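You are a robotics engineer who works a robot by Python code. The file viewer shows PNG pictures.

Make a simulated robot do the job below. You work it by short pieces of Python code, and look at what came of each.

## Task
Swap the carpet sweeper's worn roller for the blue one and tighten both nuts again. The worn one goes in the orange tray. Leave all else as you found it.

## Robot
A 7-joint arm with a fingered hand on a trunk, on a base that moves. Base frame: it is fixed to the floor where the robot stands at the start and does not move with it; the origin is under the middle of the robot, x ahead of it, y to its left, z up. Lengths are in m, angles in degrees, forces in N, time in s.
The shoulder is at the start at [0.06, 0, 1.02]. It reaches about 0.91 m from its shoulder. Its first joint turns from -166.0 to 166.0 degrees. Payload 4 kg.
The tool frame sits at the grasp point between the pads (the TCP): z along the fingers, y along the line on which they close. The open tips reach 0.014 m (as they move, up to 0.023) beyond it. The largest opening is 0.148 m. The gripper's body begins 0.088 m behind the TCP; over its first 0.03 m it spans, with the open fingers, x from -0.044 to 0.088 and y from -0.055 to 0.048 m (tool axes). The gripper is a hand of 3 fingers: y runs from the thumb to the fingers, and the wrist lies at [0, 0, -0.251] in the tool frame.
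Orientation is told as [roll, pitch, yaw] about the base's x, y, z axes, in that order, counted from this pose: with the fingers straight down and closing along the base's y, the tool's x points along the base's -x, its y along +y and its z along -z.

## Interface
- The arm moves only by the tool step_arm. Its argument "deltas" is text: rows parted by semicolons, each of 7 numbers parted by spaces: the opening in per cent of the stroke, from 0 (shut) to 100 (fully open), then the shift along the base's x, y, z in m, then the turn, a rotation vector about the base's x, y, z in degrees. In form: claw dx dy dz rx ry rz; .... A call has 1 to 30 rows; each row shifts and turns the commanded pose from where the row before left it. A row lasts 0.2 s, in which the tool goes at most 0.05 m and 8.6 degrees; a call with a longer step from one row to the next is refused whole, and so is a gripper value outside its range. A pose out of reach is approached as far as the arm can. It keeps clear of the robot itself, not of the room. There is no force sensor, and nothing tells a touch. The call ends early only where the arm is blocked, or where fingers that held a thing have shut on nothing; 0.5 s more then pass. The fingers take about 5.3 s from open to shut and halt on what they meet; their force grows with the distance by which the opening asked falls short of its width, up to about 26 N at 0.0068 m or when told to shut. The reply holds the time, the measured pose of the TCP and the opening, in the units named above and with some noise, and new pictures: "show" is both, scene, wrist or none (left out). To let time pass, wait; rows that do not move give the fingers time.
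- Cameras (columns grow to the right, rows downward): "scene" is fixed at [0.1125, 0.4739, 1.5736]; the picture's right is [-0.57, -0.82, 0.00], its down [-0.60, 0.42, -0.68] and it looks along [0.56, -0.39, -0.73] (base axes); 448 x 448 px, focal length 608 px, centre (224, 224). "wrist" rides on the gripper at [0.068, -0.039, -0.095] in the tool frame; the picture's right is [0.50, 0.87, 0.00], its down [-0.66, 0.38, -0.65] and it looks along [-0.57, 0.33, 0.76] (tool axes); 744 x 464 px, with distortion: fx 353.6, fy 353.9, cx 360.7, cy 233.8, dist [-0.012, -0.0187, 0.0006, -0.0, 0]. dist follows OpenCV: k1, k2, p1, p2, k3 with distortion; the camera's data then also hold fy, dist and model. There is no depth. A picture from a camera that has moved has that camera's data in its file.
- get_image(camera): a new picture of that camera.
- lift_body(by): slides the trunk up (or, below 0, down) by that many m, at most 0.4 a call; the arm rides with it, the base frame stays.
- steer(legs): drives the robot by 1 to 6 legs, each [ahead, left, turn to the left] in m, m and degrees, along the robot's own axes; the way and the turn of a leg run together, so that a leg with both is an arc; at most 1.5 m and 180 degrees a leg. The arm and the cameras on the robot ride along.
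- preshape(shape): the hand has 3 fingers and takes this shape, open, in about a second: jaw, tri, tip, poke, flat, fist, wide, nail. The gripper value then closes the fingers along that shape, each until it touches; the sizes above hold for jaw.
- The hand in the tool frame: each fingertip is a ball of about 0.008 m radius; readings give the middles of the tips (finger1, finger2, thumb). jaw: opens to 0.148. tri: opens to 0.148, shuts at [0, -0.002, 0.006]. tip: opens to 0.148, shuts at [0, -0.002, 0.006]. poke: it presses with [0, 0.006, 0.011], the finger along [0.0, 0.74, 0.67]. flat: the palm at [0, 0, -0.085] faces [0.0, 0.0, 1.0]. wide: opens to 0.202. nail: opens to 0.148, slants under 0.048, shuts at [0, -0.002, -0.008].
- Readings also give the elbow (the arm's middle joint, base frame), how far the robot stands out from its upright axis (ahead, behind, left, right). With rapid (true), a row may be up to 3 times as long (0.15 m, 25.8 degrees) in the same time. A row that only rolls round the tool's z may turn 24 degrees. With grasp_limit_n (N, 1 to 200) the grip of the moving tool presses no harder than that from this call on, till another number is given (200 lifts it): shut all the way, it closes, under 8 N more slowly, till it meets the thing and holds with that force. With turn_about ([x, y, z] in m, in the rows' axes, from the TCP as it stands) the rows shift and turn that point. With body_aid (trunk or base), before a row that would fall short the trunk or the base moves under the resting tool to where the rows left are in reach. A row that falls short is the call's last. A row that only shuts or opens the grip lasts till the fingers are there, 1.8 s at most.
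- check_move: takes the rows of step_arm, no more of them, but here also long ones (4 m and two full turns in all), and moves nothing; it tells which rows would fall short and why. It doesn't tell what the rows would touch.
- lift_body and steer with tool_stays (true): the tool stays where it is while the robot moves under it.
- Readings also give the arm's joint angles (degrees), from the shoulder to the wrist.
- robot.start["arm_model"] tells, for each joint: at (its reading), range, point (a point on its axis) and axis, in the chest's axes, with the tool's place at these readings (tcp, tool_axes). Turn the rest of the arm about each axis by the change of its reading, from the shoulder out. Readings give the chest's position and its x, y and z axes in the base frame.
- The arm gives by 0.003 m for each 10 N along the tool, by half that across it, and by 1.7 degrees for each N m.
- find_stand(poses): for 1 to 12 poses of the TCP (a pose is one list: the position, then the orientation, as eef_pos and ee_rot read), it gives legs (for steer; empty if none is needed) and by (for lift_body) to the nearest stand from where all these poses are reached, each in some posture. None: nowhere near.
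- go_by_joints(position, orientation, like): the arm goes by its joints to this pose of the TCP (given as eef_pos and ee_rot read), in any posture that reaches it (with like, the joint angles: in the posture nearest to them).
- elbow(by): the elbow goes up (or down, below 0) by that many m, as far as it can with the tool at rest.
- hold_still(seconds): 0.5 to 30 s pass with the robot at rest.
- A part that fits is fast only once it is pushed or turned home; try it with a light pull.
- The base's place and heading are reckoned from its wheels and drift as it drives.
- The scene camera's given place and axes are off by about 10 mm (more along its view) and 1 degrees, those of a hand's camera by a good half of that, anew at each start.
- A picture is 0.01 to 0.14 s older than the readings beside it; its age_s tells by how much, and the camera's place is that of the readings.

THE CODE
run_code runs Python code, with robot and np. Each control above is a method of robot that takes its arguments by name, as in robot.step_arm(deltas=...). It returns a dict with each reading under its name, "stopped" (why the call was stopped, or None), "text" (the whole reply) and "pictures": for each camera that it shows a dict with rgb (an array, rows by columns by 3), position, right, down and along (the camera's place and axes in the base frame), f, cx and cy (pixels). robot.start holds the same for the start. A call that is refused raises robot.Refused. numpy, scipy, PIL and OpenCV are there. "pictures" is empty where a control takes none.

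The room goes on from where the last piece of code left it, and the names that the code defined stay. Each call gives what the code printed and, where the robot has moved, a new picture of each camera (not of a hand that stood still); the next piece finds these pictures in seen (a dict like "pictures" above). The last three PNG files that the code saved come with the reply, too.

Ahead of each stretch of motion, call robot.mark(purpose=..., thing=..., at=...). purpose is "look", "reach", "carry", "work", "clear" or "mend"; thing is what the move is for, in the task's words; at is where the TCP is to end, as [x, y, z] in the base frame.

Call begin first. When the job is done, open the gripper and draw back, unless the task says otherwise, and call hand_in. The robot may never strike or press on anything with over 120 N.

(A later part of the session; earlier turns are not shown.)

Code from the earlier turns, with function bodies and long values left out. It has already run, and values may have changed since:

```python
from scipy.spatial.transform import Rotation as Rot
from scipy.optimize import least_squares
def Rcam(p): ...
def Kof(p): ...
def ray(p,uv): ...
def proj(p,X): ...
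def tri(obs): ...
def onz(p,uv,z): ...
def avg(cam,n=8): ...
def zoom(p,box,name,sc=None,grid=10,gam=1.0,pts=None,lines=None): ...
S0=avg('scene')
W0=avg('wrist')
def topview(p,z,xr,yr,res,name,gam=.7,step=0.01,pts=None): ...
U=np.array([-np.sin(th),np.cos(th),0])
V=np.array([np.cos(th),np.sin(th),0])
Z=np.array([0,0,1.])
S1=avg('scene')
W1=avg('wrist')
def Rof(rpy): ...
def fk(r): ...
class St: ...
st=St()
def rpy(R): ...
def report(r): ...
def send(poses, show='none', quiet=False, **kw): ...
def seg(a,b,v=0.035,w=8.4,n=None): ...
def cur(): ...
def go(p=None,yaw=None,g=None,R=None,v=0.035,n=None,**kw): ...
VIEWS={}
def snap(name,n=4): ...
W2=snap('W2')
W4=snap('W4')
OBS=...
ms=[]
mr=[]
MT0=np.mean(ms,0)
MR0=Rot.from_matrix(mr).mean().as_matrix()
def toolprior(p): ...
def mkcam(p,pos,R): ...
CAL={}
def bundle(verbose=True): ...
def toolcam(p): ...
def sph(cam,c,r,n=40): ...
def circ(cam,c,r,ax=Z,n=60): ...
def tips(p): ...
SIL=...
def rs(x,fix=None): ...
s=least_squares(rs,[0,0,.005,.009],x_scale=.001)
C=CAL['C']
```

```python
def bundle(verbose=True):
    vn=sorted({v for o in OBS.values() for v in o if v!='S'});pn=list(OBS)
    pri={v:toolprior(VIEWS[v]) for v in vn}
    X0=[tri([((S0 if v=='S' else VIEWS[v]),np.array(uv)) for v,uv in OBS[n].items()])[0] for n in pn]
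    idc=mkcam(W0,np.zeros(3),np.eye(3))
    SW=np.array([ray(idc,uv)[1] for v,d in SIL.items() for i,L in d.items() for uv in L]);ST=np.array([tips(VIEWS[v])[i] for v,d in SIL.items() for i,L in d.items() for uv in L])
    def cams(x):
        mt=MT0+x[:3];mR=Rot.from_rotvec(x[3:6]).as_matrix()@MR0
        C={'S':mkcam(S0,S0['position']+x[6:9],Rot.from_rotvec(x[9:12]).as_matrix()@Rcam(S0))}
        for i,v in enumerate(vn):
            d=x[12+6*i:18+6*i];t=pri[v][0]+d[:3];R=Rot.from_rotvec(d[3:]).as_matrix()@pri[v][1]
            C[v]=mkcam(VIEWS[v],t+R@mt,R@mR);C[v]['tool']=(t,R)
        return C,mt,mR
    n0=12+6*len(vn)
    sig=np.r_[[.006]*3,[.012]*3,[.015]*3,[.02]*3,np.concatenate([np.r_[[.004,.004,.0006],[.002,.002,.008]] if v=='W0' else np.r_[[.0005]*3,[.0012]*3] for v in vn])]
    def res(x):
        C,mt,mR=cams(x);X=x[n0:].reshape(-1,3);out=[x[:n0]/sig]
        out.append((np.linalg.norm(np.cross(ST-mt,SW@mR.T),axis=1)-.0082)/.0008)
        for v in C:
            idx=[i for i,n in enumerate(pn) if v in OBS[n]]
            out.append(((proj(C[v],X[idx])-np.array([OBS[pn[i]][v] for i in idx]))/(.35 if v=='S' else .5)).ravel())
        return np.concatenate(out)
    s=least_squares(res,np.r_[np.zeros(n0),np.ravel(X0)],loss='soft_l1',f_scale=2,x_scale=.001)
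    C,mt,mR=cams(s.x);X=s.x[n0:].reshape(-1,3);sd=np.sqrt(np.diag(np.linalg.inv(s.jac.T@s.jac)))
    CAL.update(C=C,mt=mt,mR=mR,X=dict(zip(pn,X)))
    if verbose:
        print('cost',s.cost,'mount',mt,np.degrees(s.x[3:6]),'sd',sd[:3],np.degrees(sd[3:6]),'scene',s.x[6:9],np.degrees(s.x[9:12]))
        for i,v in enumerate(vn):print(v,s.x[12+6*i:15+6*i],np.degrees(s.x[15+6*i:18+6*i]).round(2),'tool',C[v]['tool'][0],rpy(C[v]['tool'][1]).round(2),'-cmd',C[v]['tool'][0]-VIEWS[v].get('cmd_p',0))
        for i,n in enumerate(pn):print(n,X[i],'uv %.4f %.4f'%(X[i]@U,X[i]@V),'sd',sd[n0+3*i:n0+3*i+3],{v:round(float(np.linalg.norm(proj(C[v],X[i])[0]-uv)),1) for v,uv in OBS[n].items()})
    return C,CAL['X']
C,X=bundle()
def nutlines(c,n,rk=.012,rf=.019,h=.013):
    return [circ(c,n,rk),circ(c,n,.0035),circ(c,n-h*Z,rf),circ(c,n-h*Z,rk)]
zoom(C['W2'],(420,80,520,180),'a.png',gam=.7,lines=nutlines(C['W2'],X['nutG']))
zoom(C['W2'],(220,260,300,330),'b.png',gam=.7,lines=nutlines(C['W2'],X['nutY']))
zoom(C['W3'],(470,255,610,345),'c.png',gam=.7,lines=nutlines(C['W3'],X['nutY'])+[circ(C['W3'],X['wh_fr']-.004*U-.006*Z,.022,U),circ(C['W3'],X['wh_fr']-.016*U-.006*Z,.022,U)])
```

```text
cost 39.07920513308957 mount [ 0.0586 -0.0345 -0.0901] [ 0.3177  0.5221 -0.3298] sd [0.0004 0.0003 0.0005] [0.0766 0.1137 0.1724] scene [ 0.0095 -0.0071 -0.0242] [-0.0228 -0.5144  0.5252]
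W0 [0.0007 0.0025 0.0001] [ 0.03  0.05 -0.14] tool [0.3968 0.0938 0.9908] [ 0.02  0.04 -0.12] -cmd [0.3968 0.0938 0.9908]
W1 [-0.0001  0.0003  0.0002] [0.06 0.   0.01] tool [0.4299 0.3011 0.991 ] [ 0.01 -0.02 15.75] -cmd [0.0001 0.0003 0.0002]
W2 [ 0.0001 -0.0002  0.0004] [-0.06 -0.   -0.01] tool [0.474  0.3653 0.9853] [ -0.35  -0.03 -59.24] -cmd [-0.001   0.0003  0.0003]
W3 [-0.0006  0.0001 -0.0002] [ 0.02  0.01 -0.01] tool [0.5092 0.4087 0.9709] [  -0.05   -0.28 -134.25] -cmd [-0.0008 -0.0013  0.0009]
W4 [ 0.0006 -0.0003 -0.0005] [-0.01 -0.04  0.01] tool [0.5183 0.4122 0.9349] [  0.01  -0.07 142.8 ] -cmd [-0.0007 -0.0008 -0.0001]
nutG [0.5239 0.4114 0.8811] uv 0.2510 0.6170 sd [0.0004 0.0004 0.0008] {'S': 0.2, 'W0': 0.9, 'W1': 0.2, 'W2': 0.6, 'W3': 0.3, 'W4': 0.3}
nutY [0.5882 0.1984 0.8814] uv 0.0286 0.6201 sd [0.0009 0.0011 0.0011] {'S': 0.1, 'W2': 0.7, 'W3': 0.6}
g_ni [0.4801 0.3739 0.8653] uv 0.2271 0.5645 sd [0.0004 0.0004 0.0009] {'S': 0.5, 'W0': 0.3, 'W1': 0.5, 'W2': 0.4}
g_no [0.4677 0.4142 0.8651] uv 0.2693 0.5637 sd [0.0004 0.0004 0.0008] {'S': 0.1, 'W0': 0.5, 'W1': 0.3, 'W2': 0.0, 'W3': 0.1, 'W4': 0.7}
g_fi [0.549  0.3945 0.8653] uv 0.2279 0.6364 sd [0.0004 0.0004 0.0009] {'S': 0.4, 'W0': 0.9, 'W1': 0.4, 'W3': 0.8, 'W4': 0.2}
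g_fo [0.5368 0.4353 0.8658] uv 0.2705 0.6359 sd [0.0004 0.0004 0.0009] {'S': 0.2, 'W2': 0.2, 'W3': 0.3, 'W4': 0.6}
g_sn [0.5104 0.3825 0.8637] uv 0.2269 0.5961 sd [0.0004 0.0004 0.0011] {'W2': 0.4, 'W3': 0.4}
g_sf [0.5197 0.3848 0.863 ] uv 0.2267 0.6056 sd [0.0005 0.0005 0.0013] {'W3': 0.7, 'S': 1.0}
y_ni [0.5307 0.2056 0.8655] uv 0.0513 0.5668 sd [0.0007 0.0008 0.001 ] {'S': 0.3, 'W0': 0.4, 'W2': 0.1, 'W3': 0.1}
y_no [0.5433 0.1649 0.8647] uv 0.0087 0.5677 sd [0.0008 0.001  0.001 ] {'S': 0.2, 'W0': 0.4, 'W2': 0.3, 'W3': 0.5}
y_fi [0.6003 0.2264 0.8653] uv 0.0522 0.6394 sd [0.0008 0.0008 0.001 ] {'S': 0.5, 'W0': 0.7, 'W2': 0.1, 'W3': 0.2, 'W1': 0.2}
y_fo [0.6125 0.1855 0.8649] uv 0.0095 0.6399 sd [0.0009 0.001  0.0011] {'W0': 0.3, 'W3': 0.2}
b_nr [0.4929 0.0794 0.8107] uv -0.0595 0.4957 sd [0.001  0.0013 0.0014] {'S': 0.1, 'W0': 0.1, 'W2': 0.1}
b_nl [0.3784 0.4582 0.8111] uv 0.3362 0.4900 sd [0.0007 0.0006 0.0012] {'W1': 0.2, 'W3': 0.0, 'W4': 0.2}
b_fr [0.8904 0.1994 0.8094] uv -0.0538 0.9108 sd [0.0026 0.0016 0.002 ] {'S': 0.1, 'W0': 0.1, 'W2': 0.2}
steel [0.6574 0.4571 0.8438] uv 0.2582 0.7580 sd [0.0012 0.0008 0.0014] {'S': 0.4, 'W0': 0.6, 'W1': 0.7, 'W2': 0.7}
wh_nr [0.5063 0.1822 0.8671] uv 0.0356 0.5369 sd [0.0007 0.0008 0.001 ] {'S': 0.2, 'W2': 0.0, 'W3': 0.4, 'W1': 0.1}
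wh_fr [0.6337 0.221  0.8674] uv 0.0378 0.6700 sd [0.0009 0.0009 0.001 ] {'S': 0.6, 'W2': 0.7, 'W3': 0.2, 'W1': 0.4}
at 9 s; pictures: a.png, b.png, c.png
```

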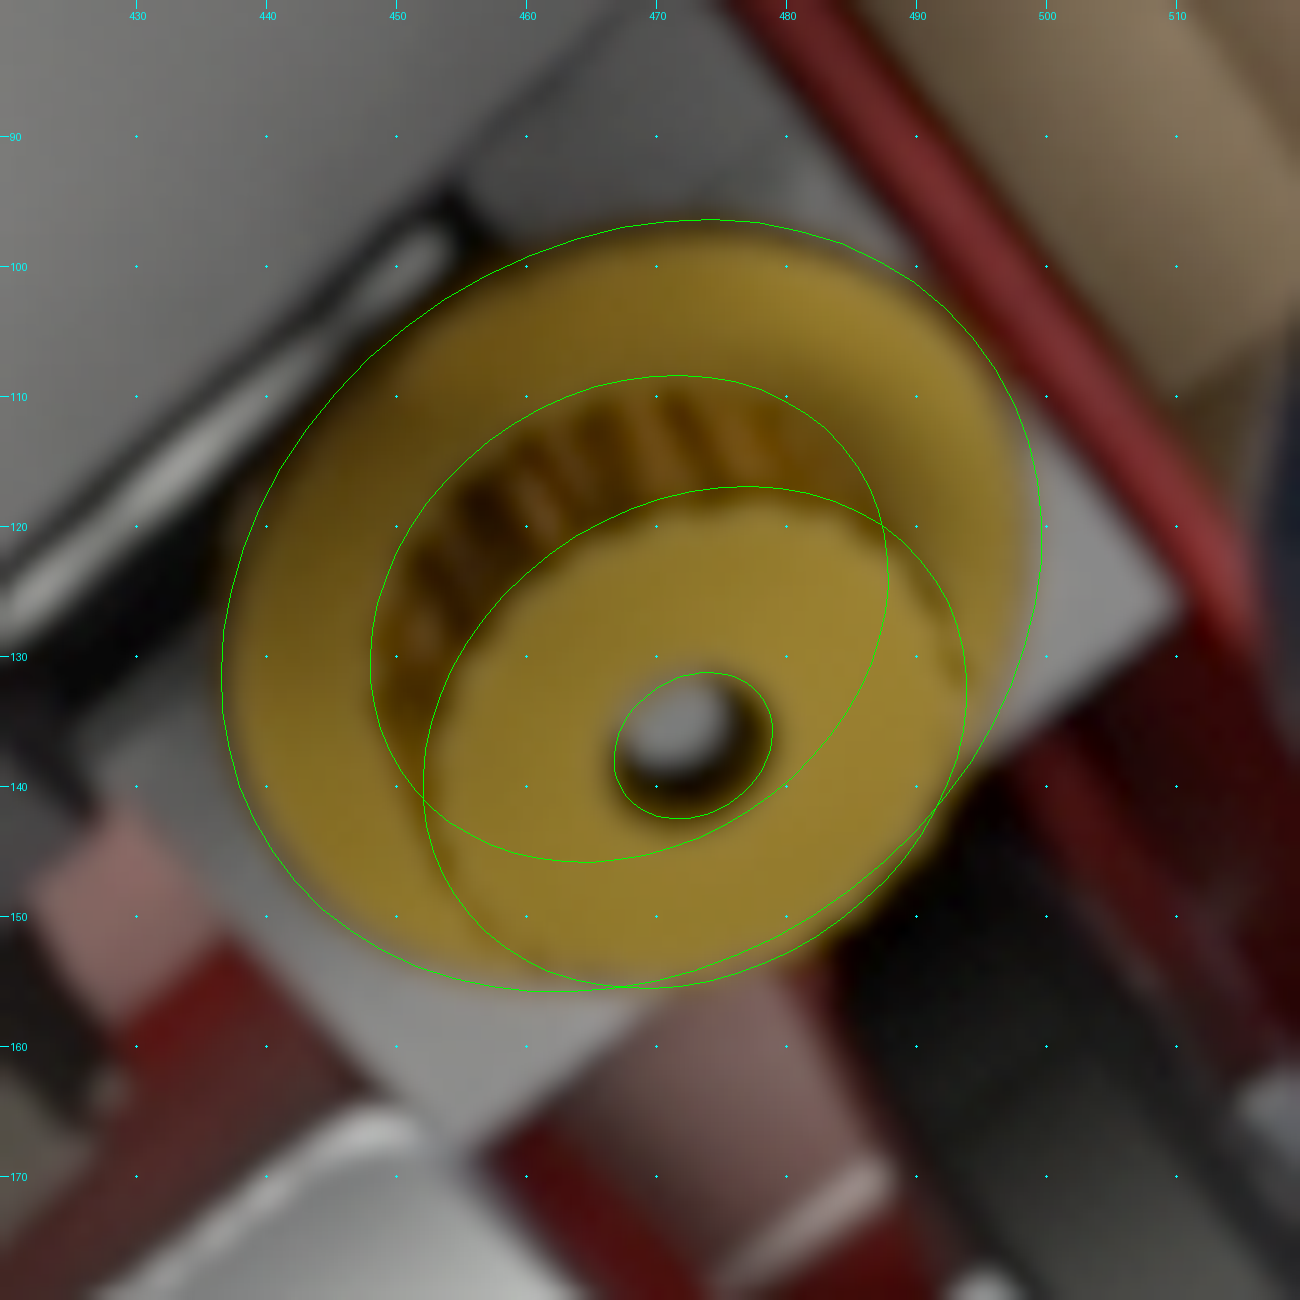

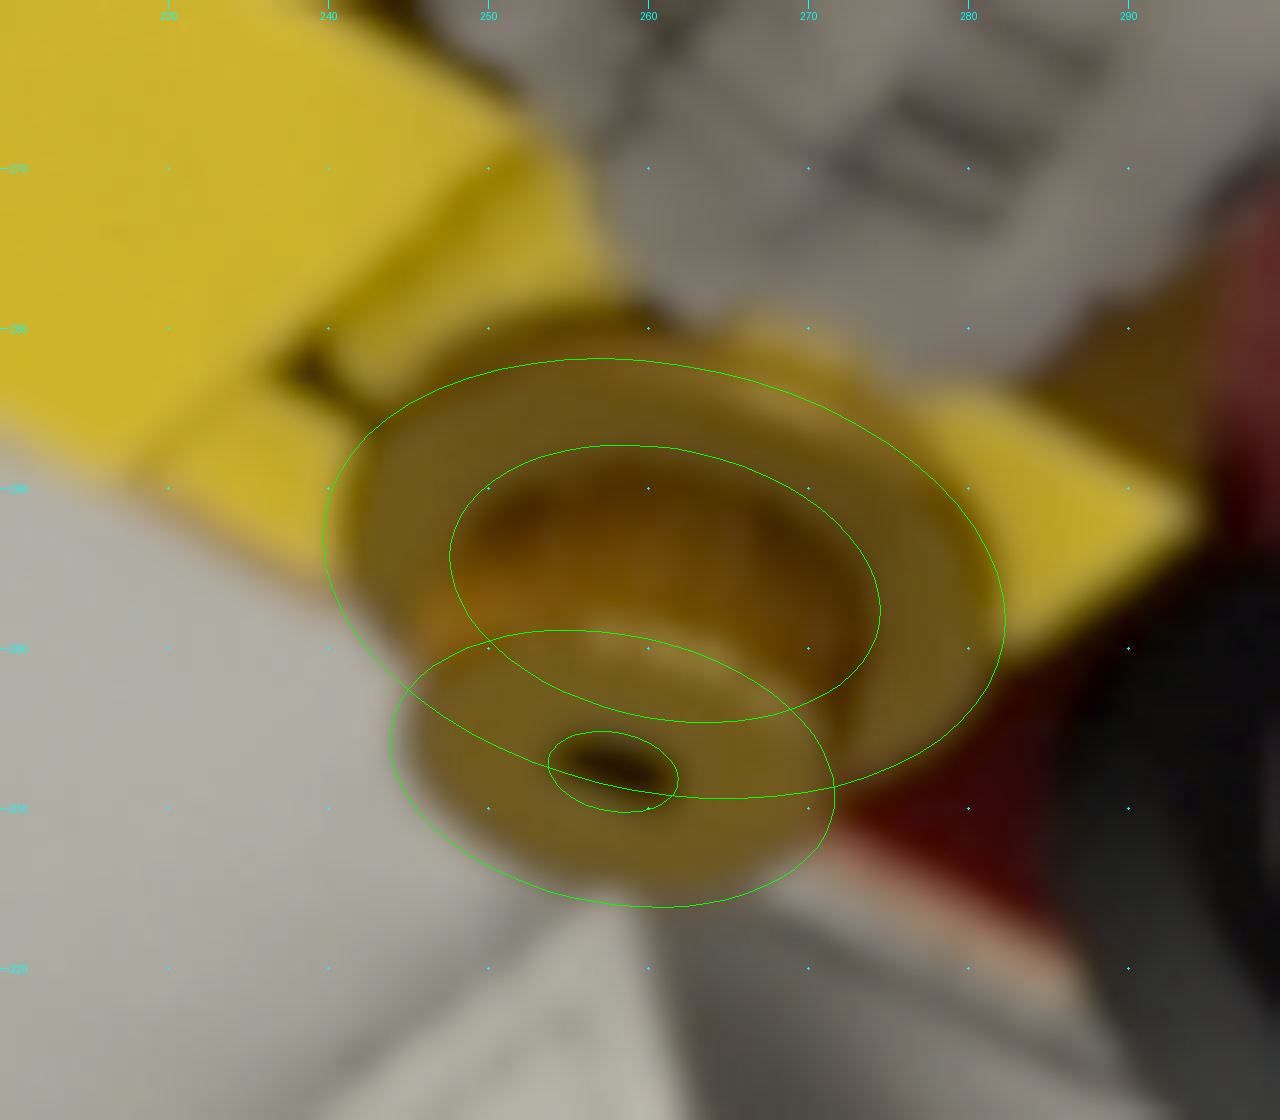

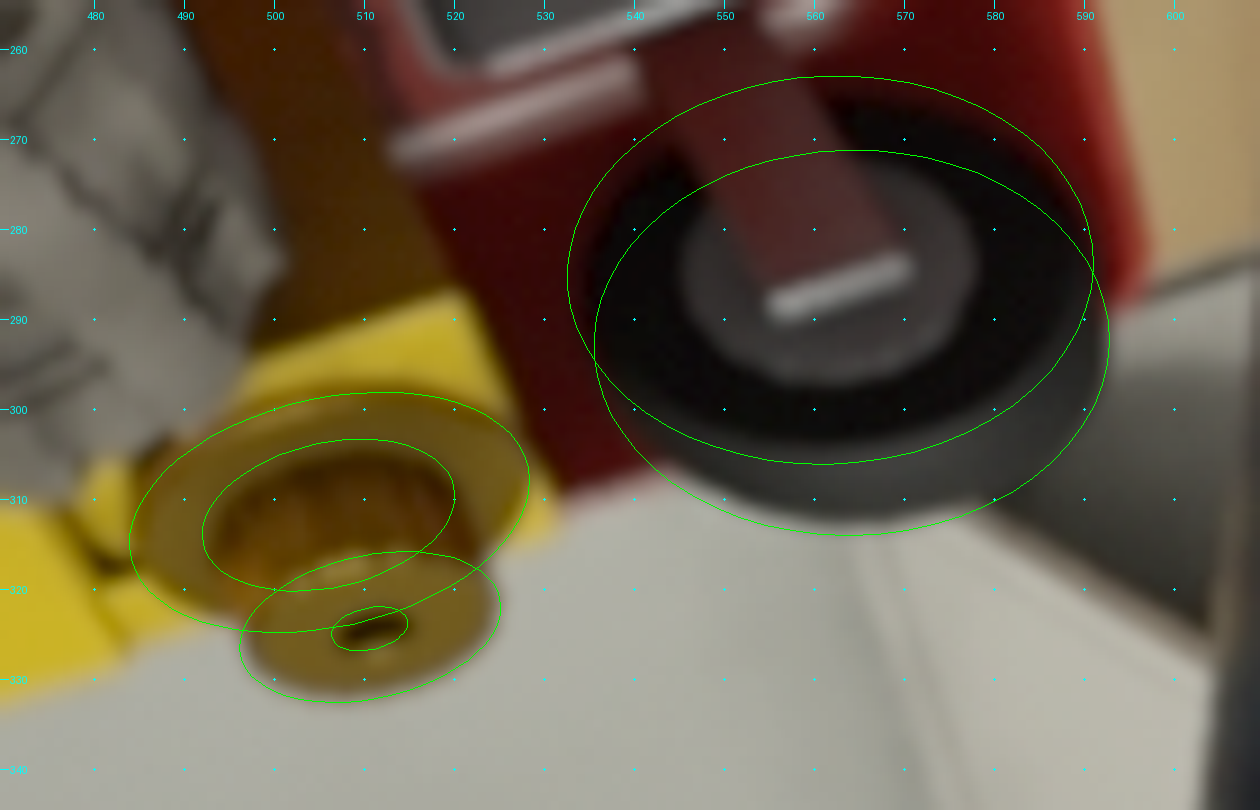

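```python
def calcam(p,t=None,R=None):
    if t is None:t,R=toolprior(p)
    c=mkcam(p,t+R@CAL['mt'],R@CAL['mR']);c['tool']=(t,R);return c
NG=X['nutG'].copy();NY=X['nutY'].copy()
robot.mark(purpose='reach',thing='nut on the grey block',at=[0.5245,0.412,0.883])
pg=np.array([NG[0]+.0005,NG[1]+.0006,0.8832])
a=cur();b=(22,pg+[0,0,.02],Rof([0,0,-220]));c=(22,pg,Rof([0,0,-220]))
send(seg(a,b,n=3)+seg(b,c,n=3))
W5=snap('W5');c5=calcam(W5);print(c5['tool'][0],rpy(c5['tool'][1]))
tc=toolcam(W5)
zoom(c5,(270,100,460,300),'a.png',gam=.6,lines=nutlines(tc,np.array([0,0,.002]),.0115,.018,-.013),pts=proj(c5,[X[k] for k in('g_fi','g_fo','g_no','g_ni','nutG')]))
print(robot.check_move(deltas='; '.join(['0 0 0 0 0 0 20']*20))['text'])
```

```text
t 10.2 stop None | cmd [0.5244 0.412  0.8832] [  0.   0. 140.] | meas [0.524, 0.4106, 0.8838] [0.2, 0.0, 140.2] | fk [0.5244 0.411  0.8847] [  0.1  -0.1 140.1]
   w 0.0329 tips [[0.0208, 0.0113, 0.0065], [-0.0204, 0.0121, 0.006], [-0.0006, -0.0249, 0.0061]] q [-40.7, 33.4, -27.9, 94.2, 18.0, 57.0, 152.5] chest [0.0725, 0.1053, 1.0195]
[0.5244 0.4108 0.8842] [  0.1593  -0.0619 140.0988]
would fall short: row 20 (row 20: joint 7 at its end (1 is at the shoulder); short by 0.0 m and 12.0 degrees; another posture of the arm reaches the last pose; with body_aid the robot looks for a place from which the rows are in reach)
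fingertips at the last pose, as now bent (base frame): [[0.545, 0.399, 0.877], [0.504, 0.399, 0.877], [0.524, 0.436, 0.877]]
at 10 s; pictures: scene, wrist, a.png
```

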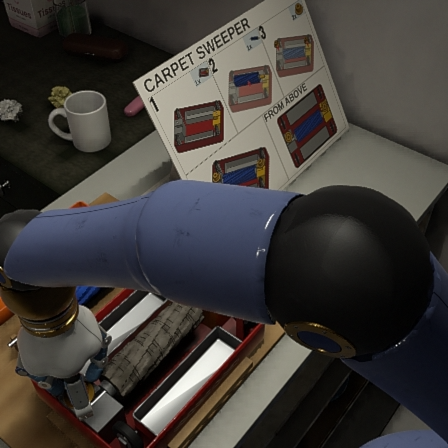

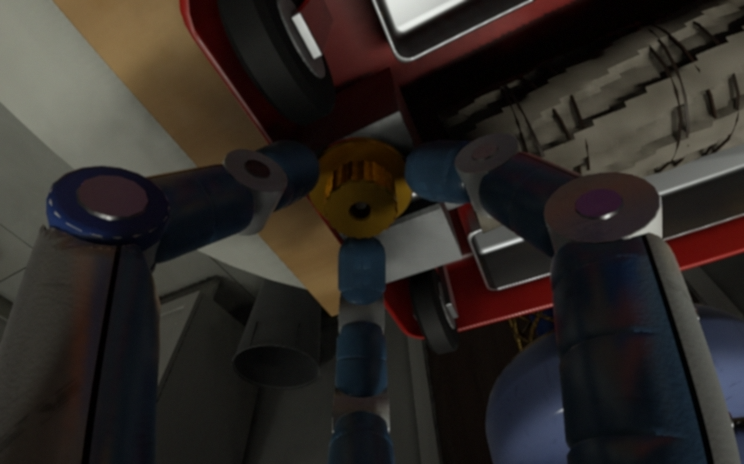

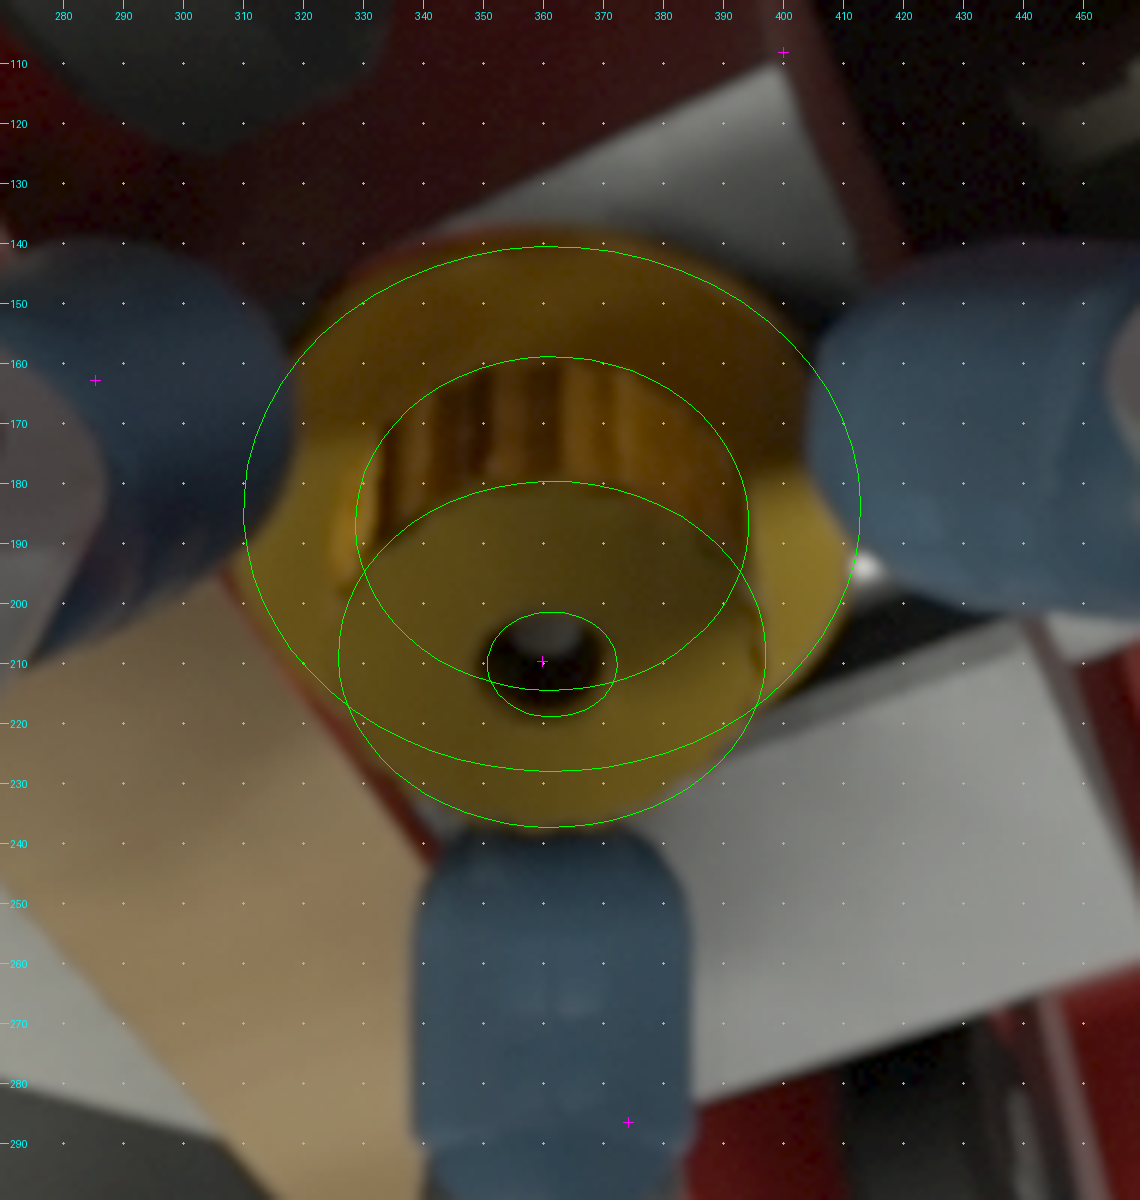

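```python
robot.mark(purpose='work',thing='nut on the grey block',at=[0.5244,0.412,0.884])
go(g=0,n=1)
W6=snap('W6')
def turn(deg,dz=0,step=8.4,g=None,dxy=(0,0),**kw):
    n=int(np.ceil(abs(deg)/step-1e-9));g=st.g if g is None else g
    return send([(g,st.p+np.array([dxy[0],dxy[1],dz])*k/n,Rot.from_euler('z',deg*k/n,degrees=True).as_matrix()@st.R) for k in range(1,n+1)],**kw)
def nutpic(W,name,zt=.002,keys=('g_fi','g_fo','g_no','g_ni','nutG')):
    c=calcam(W);print('tool',c['tool'][0],rpy(c['tool'][1]).round(2))
    zoom(c,(270,100,460,290),name,gam=.6,sc=5,lines=nutlines(toolcam(W),np.array([0,0,zt]),.0115,.018,-.013),pts=proj(c,[X[k] for k in keys]))
nutpic(W6,'a.png')
if 0.018<st.r['gripper_width']<0.026:
    turn(100,.0007)
    W7=snap('W7');nutpic(W7,'b.png')
```

```text
t 11.5 stop None | cmd [0.5244 0.412  0.8832] [  0.   0. 140.] | meas [0.5236, 0.4104, 0.8833] [0.5, -0.1, 140.2] | fk [0.524  0.4109 0.8841] [  0.4  -0.1 140.2]
   w 0.0213 tips [[0.017, 0.0092, 0.0068], [-0.0172, 0.0095, 0.0071], [0.0001, -0.018, 0.0046]] q [-40.7, 33.6, -27.9, 94.0, 17.9, 57.3, 152.5] chest [0.0725, 0.1054, 1.0195]
tool [0.5243 0.4108 0.8834] [  0.48  -0.09 140.18]
t 14.4 stop None | cmd [0.5244 0.412  0.8839] [   0.    0. -120.] | meas [0.524, 0.4101, 0.8887] [0.0, -0.1, -120.0] | fk [0.523  0.4088 0.8893] [  -0.    -0.2 -119.9]
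   w 0.0086 tips [[-0.0059, 0.0013, -0.001], [-0.0148, -0.0027, 0.008], [0.0004, -0.0179, 0.0062]] q [-24.9, 30.4, -5.8, 94.2, 3.5, 55.8, 63.6] chest [0.0724, 0.1035, 1.02]
tool [0.5231 0.4092 0.8885] [   0.01   -0.15 -119.98]
at 14 s; pictures: scene, wrist, a.png, b.png
```

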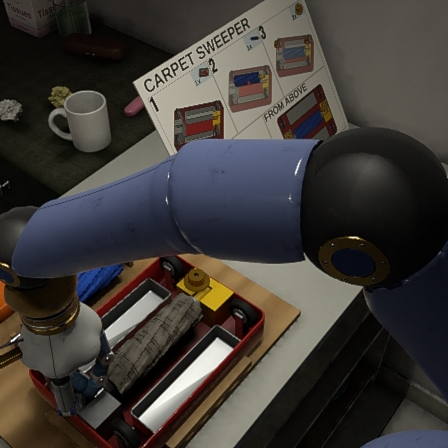

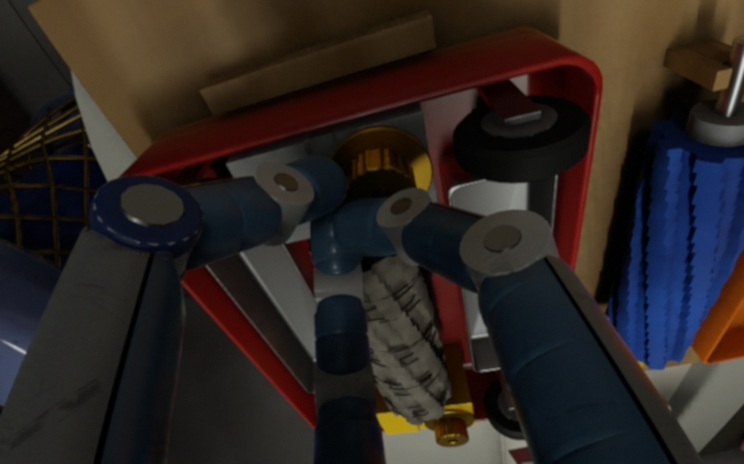

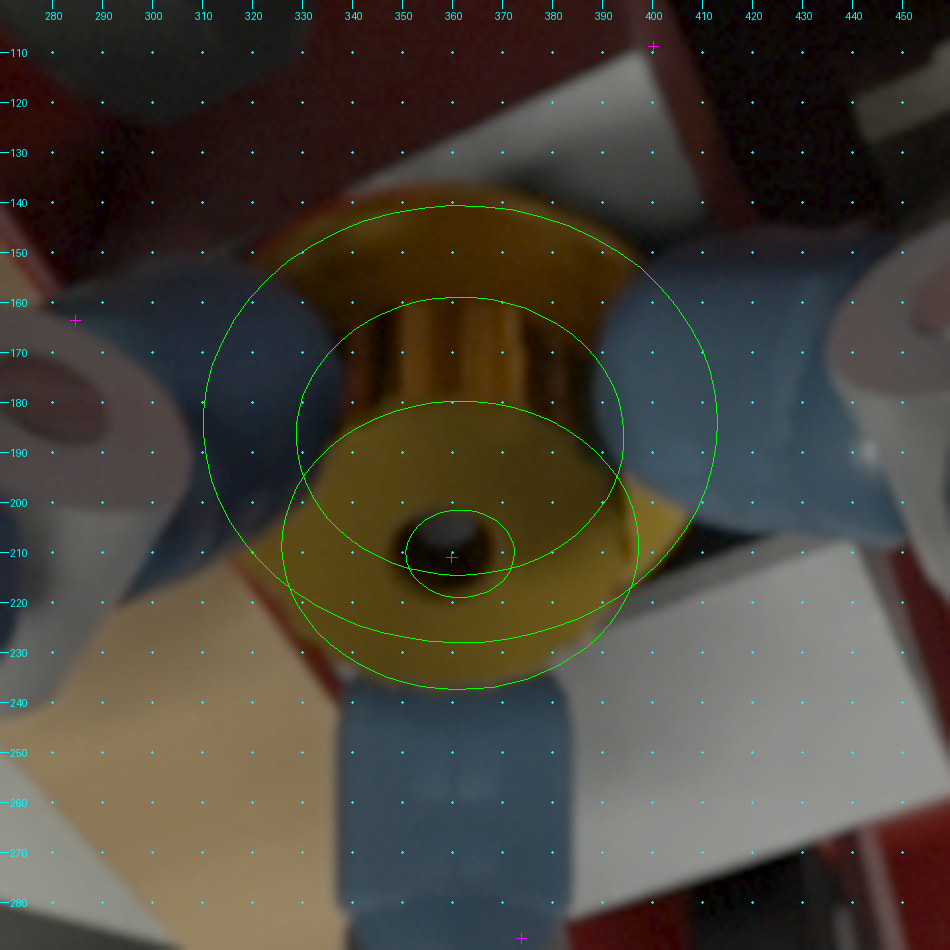

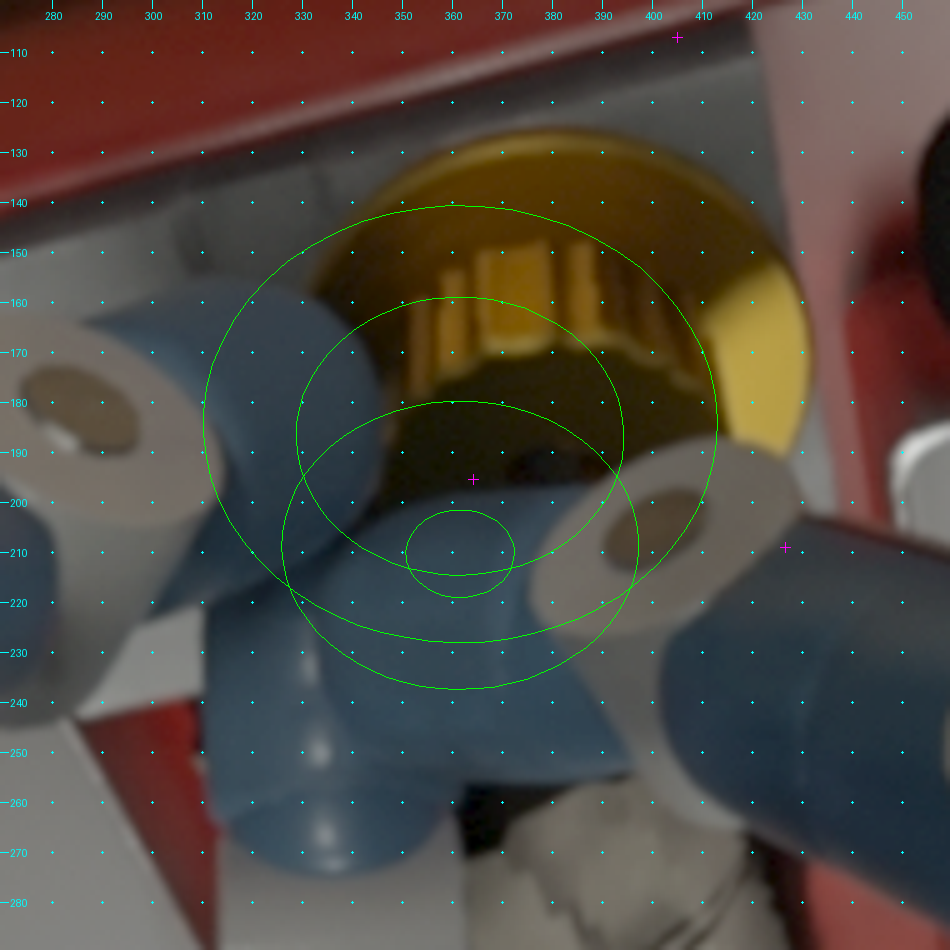

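```python
robot.mark(purpose='mend',thing='nut on the grey block',at=[0.524,0.411,0.893])
a=cur();b=(24,np.array([0.5240,0.4112,0.893]),st.R)
send(seg(a,b,n=4)+[b])
W8=snap('W8');nutpic(W8,'a.png',zt=.012)
c=calcam(W8);zoom(c,(0,0,744,464),'b.png',sc=2,gam=.6,grid=40,pts=proj(c,[X[k] for k in X]))
cs=dict(C['S']);cs['rgb']=W8['scene']['rgb'];zoom(cs,(0,230,320,448),'c.png',gam=.7,grid=20,pts=proj(cs,[X[k] for k in X]))
```

```text
t 15.9 stop None | cmd [0.524  0.4112 0.893 ] [   0.    0. -120.] | meas [0.5242, 0.4088, 0.8933] [0.0, -0.1, -120.0] | fk [0.5239 0.4095 0.8925] [  -0.    -0.1 -120. ]
   w 0.0359 tips [[0.0238, 0.0131, 0.0066], [-0.0223, 0.0132, 0.0059], [-0.0002, -0.0252, 0.0057]] q [-24.9, 29.8, -5.9, 94.1, 3.5, 56.4, 63.6] chest [0.0737, 0.1049, 1.0182]
tool [0.5238 0.409  0.8932] [  -0.02   -0.09 -119.99]
at 16 s; pictures: scene, wrist, a.png, b.png, c.png
```

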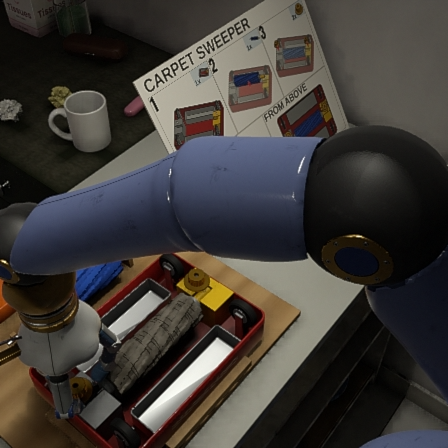

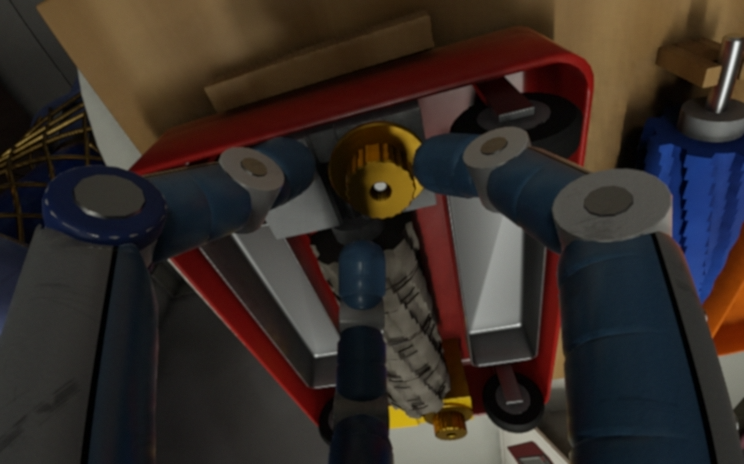

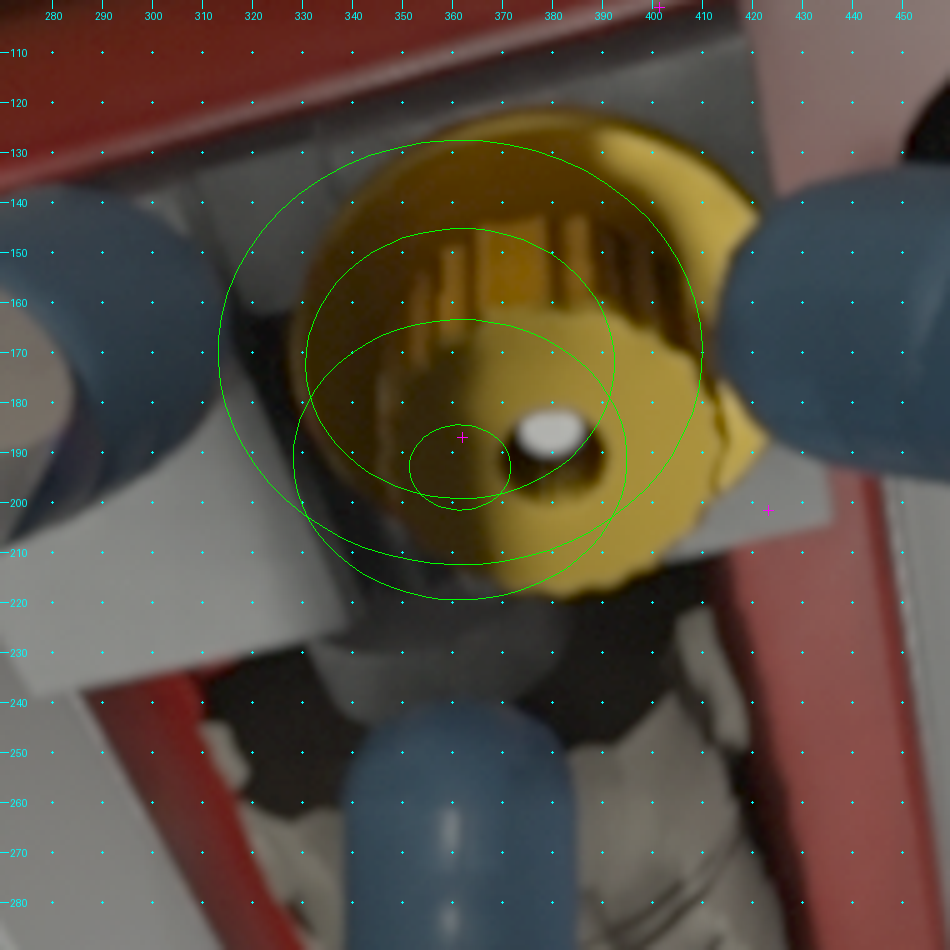

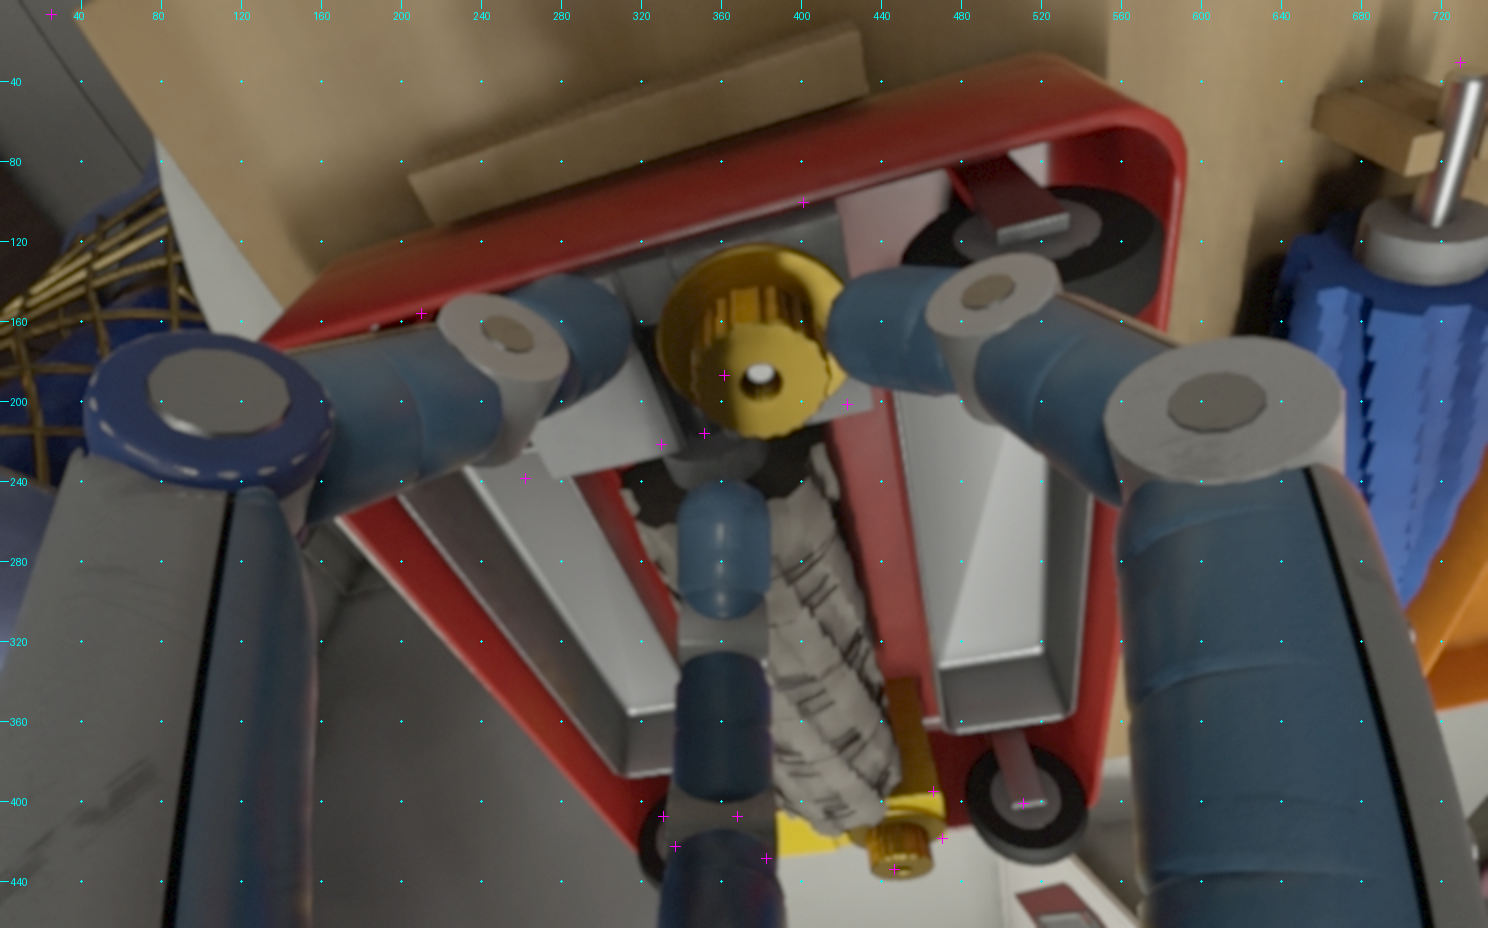

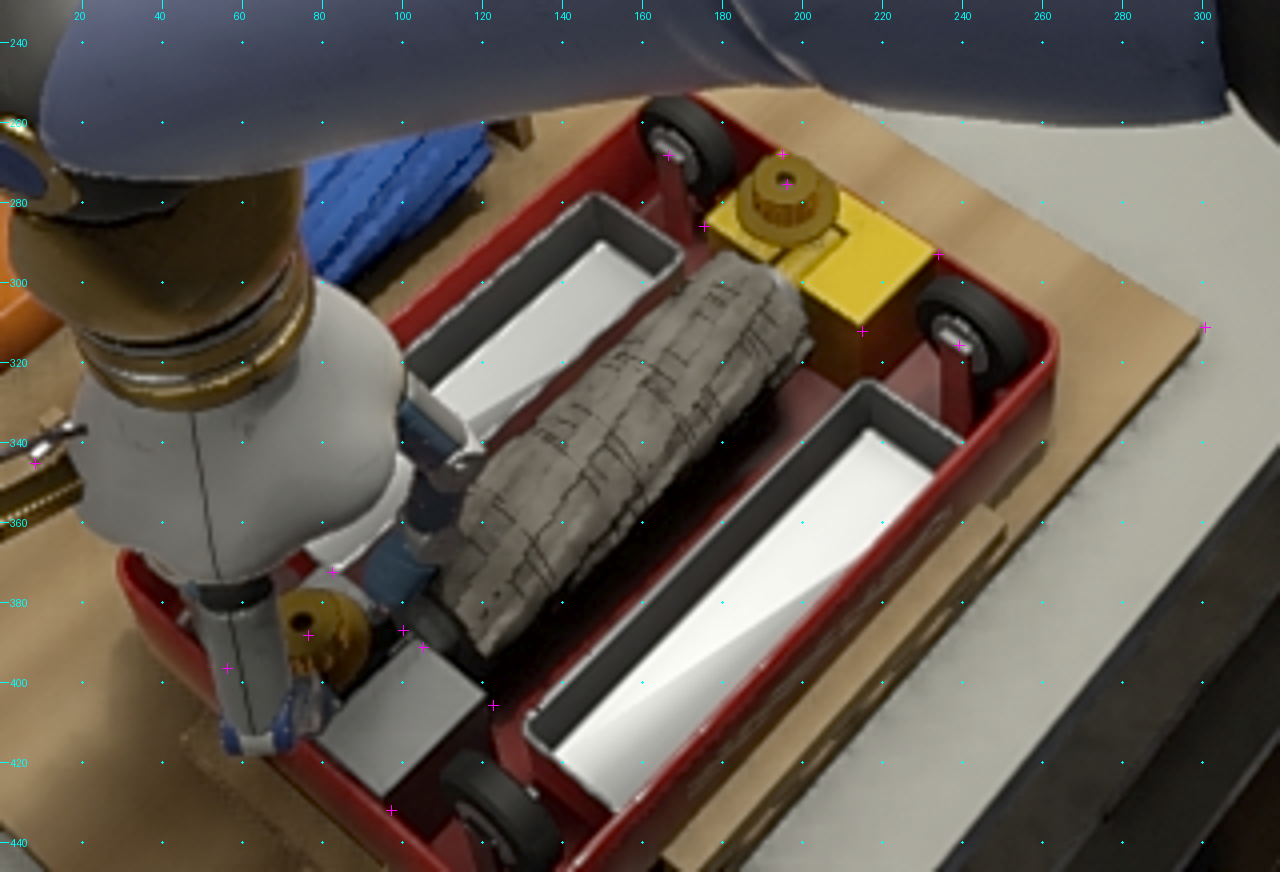

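```python
X0={k:v.copy() for k,v in X.items()}
for k in('g_ni','g_no','g_fi','g_fo','y_ni','y_no','y_fi','y_fo'):X0[k][2]=.8652
def fit2d(cam,obs,free_z=True):
    ks=list(obs);P=np.array([X0[k] for k in ks]);c0=P.mean(0)
    def T(x,Q): return (np.array(Q)-c0)@Rot.from_euler('z',x[3]).as_matrix().T+c0+x[:3]
    s=least_squares(lambda x:np.r_[(proj(cam,T(x,P))-np.array([obs[k] for k in ks])).ravel()/.7,x[2]/(.0006 if free_z else 1e-5)],np.zeros(4),x_scale=.001)
    print('shift',s.x[:3],'rot',np.degrees(s.x[3]).round(2),'res',(s.fun*.7).round(1))
    return lambda Q:T(s.x,Q)
c=calcam(W8)
T=fit2d(c,{'g_fi':(436,204),'g_fo':(418,106),'g_ni':(276,239.5),'nutY':(451,434)})
n=T(X0['nutG']);print('nut from block',n,proj(c,n),proj(c,n+.001*Z))
for z in(.881,.882,.883):print(onz(c,(380,191.7),z))
t,R=c['tool'];print('tool',t)
n1=onz(c,(380,191.7),.8815)
zoom(c,(310,100,450,240),'a.png',gam=.6,lines=nutlines(c,n1,.0115,.018)+[circ(c,n1-.016*Z,.018),circ(c,n1-.004*Z,.0025)])
c=C['W3'];zoom(c,(345,40,435,130),'b.png',gam=.9,lines=nutlines(c,NG,.0115,.018)+[circ(c,NG-.003*Z,.0025)])
```

```text
shift [ 0.0053 -0.0021 -0.001 ] rot -0.51 res [-0.1  0.5  0.3 -0.4 -0.4  0.2  0.2  0.3 -1.1]
nut from block [0.5297 0.4094 0.8802] [[378.6425 190.4569]] [[378.7472 192.0636]]
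[0.5302 0.4095 0.881 ]
[0.5301 0.4101 0.882 ]
[0.53   0.4108 0.883 ]
tool [0.5238 0.409  0.8932]
at 16 s; pictures: a.png, b.png
```

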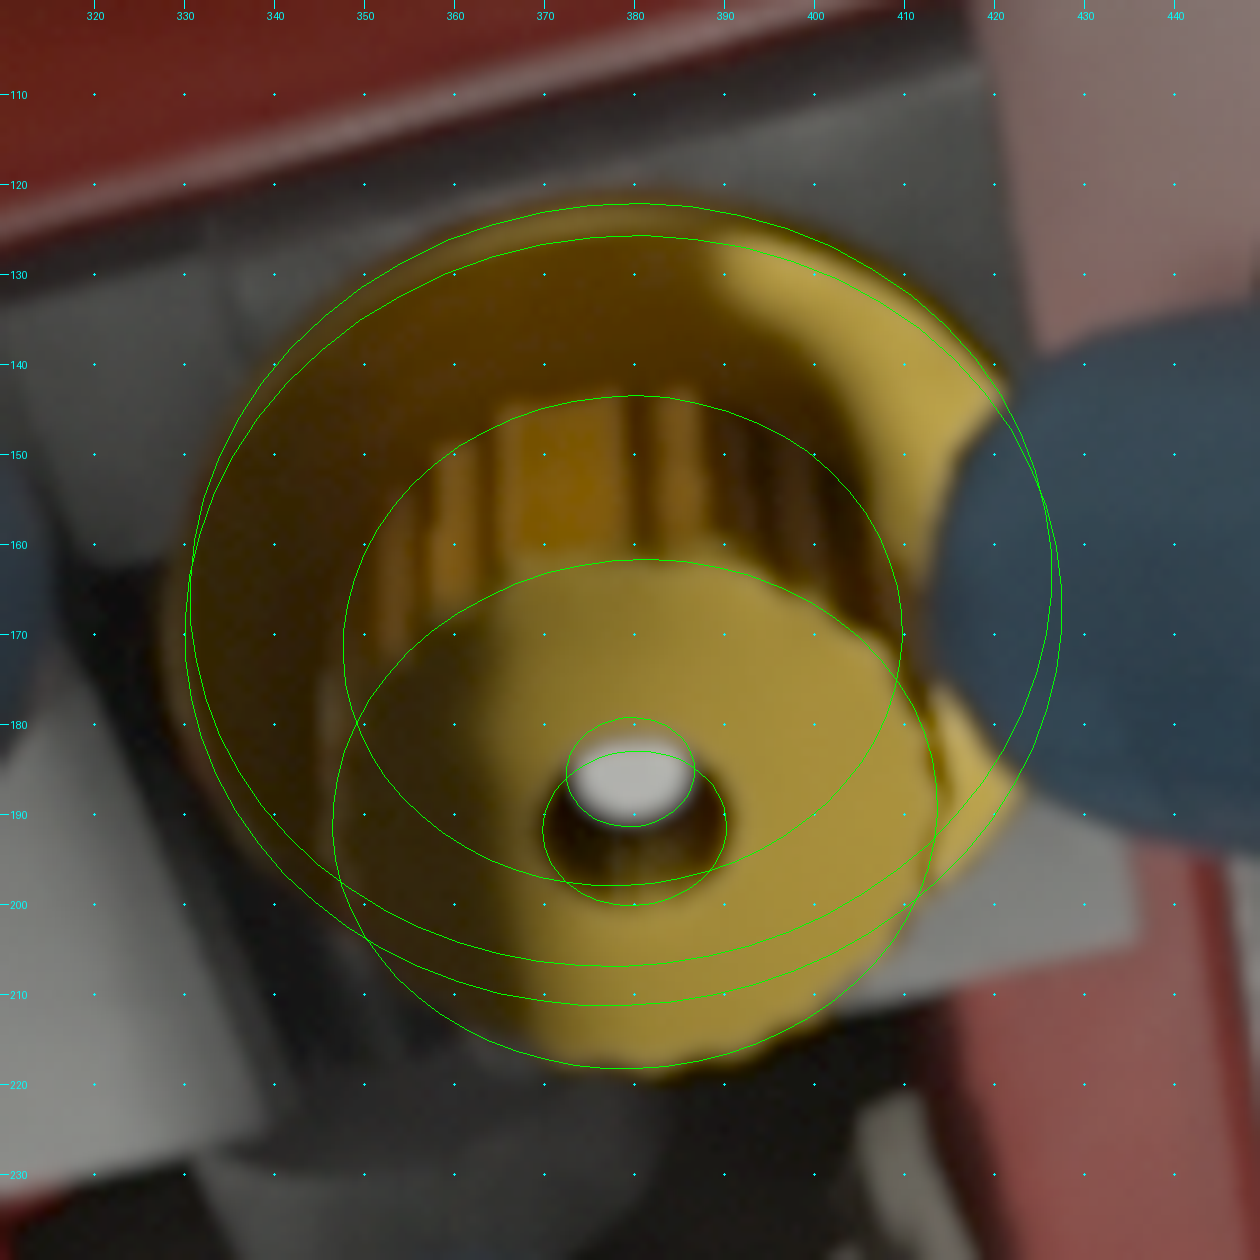

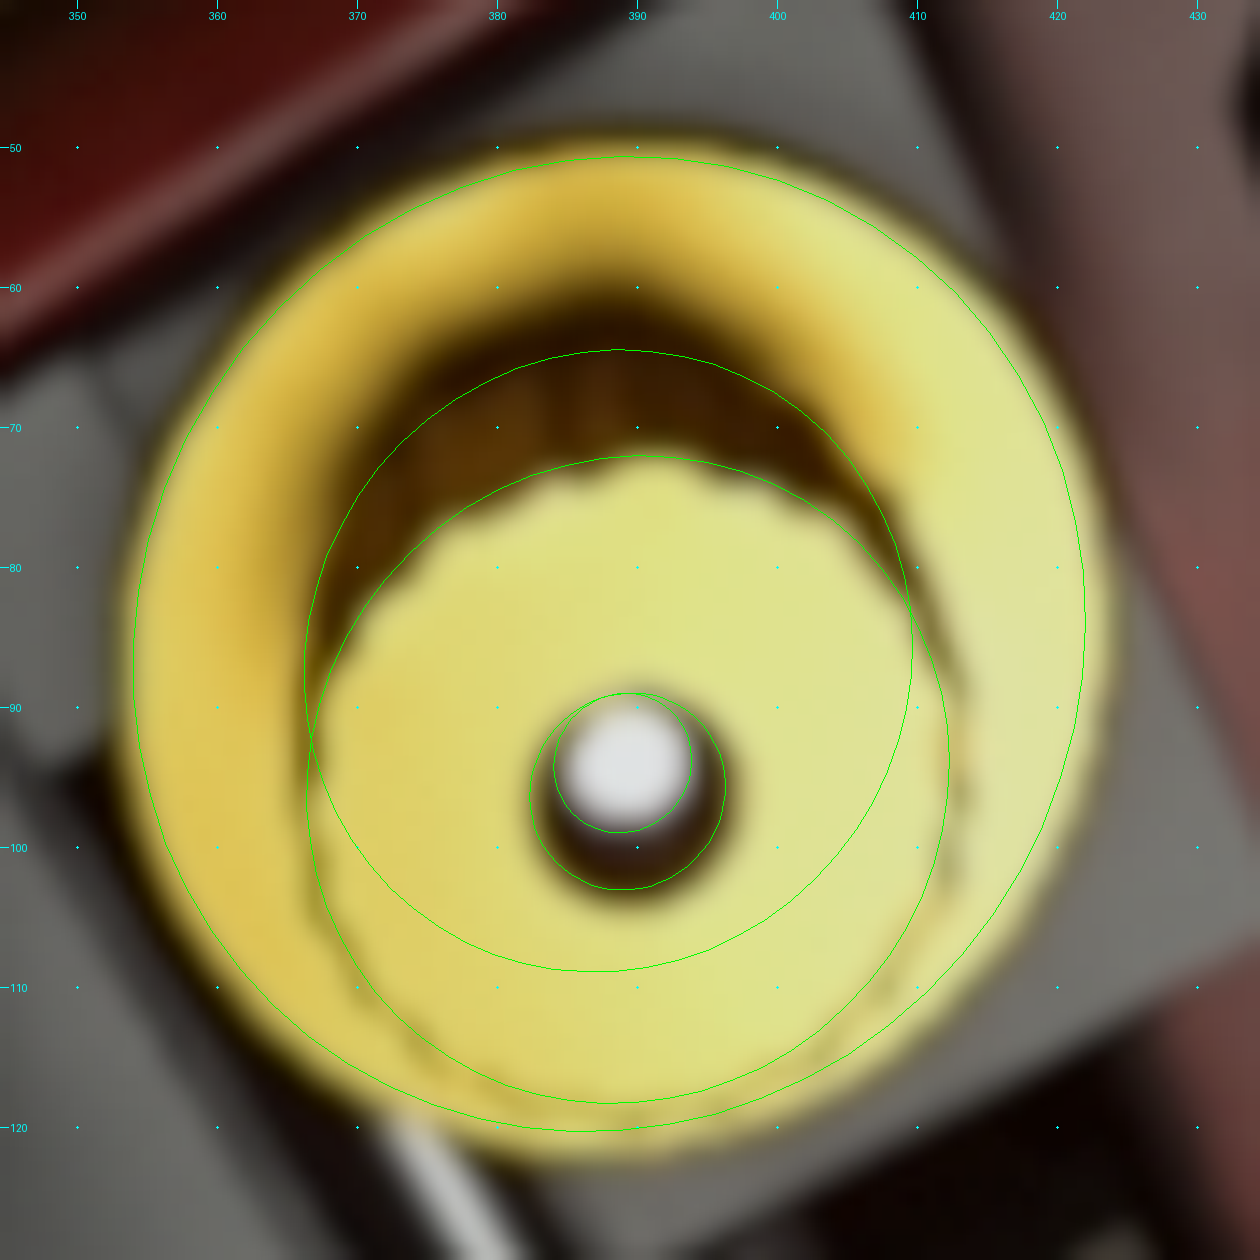

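```python
def nutpic(W,name,zt=.001,keys=()):
    c=calcam(W);print('tool',c['tool'][0],rpy(c['tool'][1]).round(2))
    zoom(c,(270,100,460,290),name,gam=.6,sc=5,lines=nutlines(toolcam(W),np.array([0,0,zt]),.012,.019,-.013))
def tipstate(r):
    T=np.array(r['fingertips']);rad=np.hypot(T[:,0],T[:,1]);ang=(np.degrees(np.arctan2(T[:,1],T[:,0]))-np.array([30,150,-90])+180)%360-180
    return rad*1000,ang,T[:,2]*1000
def brief():
    r=st.r;rad,ang,z=tipstate(r);f,_=fk(r);e=((f+np.array(r['eef_pos']))/2-st.p)*1000
    print('yaw %.0f (%.1f) z %.4f err'%(rpy(st.R)[2],r['ee_rot'][2],st.p[2]),e.round(1),'w',r['gripper_width'],'rad',rad.round(1),'ang',ang.round(0),'z',z.round(1),'j3,j7',r['joint angles'][2],r['joint angles'][6])
    return rad,ang,z
robot.mark(purpose='mend',thing='nut on the grey block',at=list(st.p+[.0064,.0005,-.0114]))
a=cur();b=(24,st.p+[.0064,.0005,-.004],st.R);c_=(24,st.p+[.0064,.0005,-.0114],st.R)
send(seg(a,b,n=2)+seg(b,c_,n=2),quiet=True);brief()
W9=snap('W9');nutpic(W9,'a.png')
```

```text
yaw -120 (-120.1) z 0.8816 err [-0.2 -1.   1.4] w 0.0344 rad [24.8 23.1 25.2] ang [-0. -2. -0.] z [5.8 5.2 5.7] j3,j7 -5.9 63.3
tool [0.5296 0.4109 0.8832] [   0.13   -0.08 -120.04]
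at 18 s; pictures: scene, wrist, a.png
```

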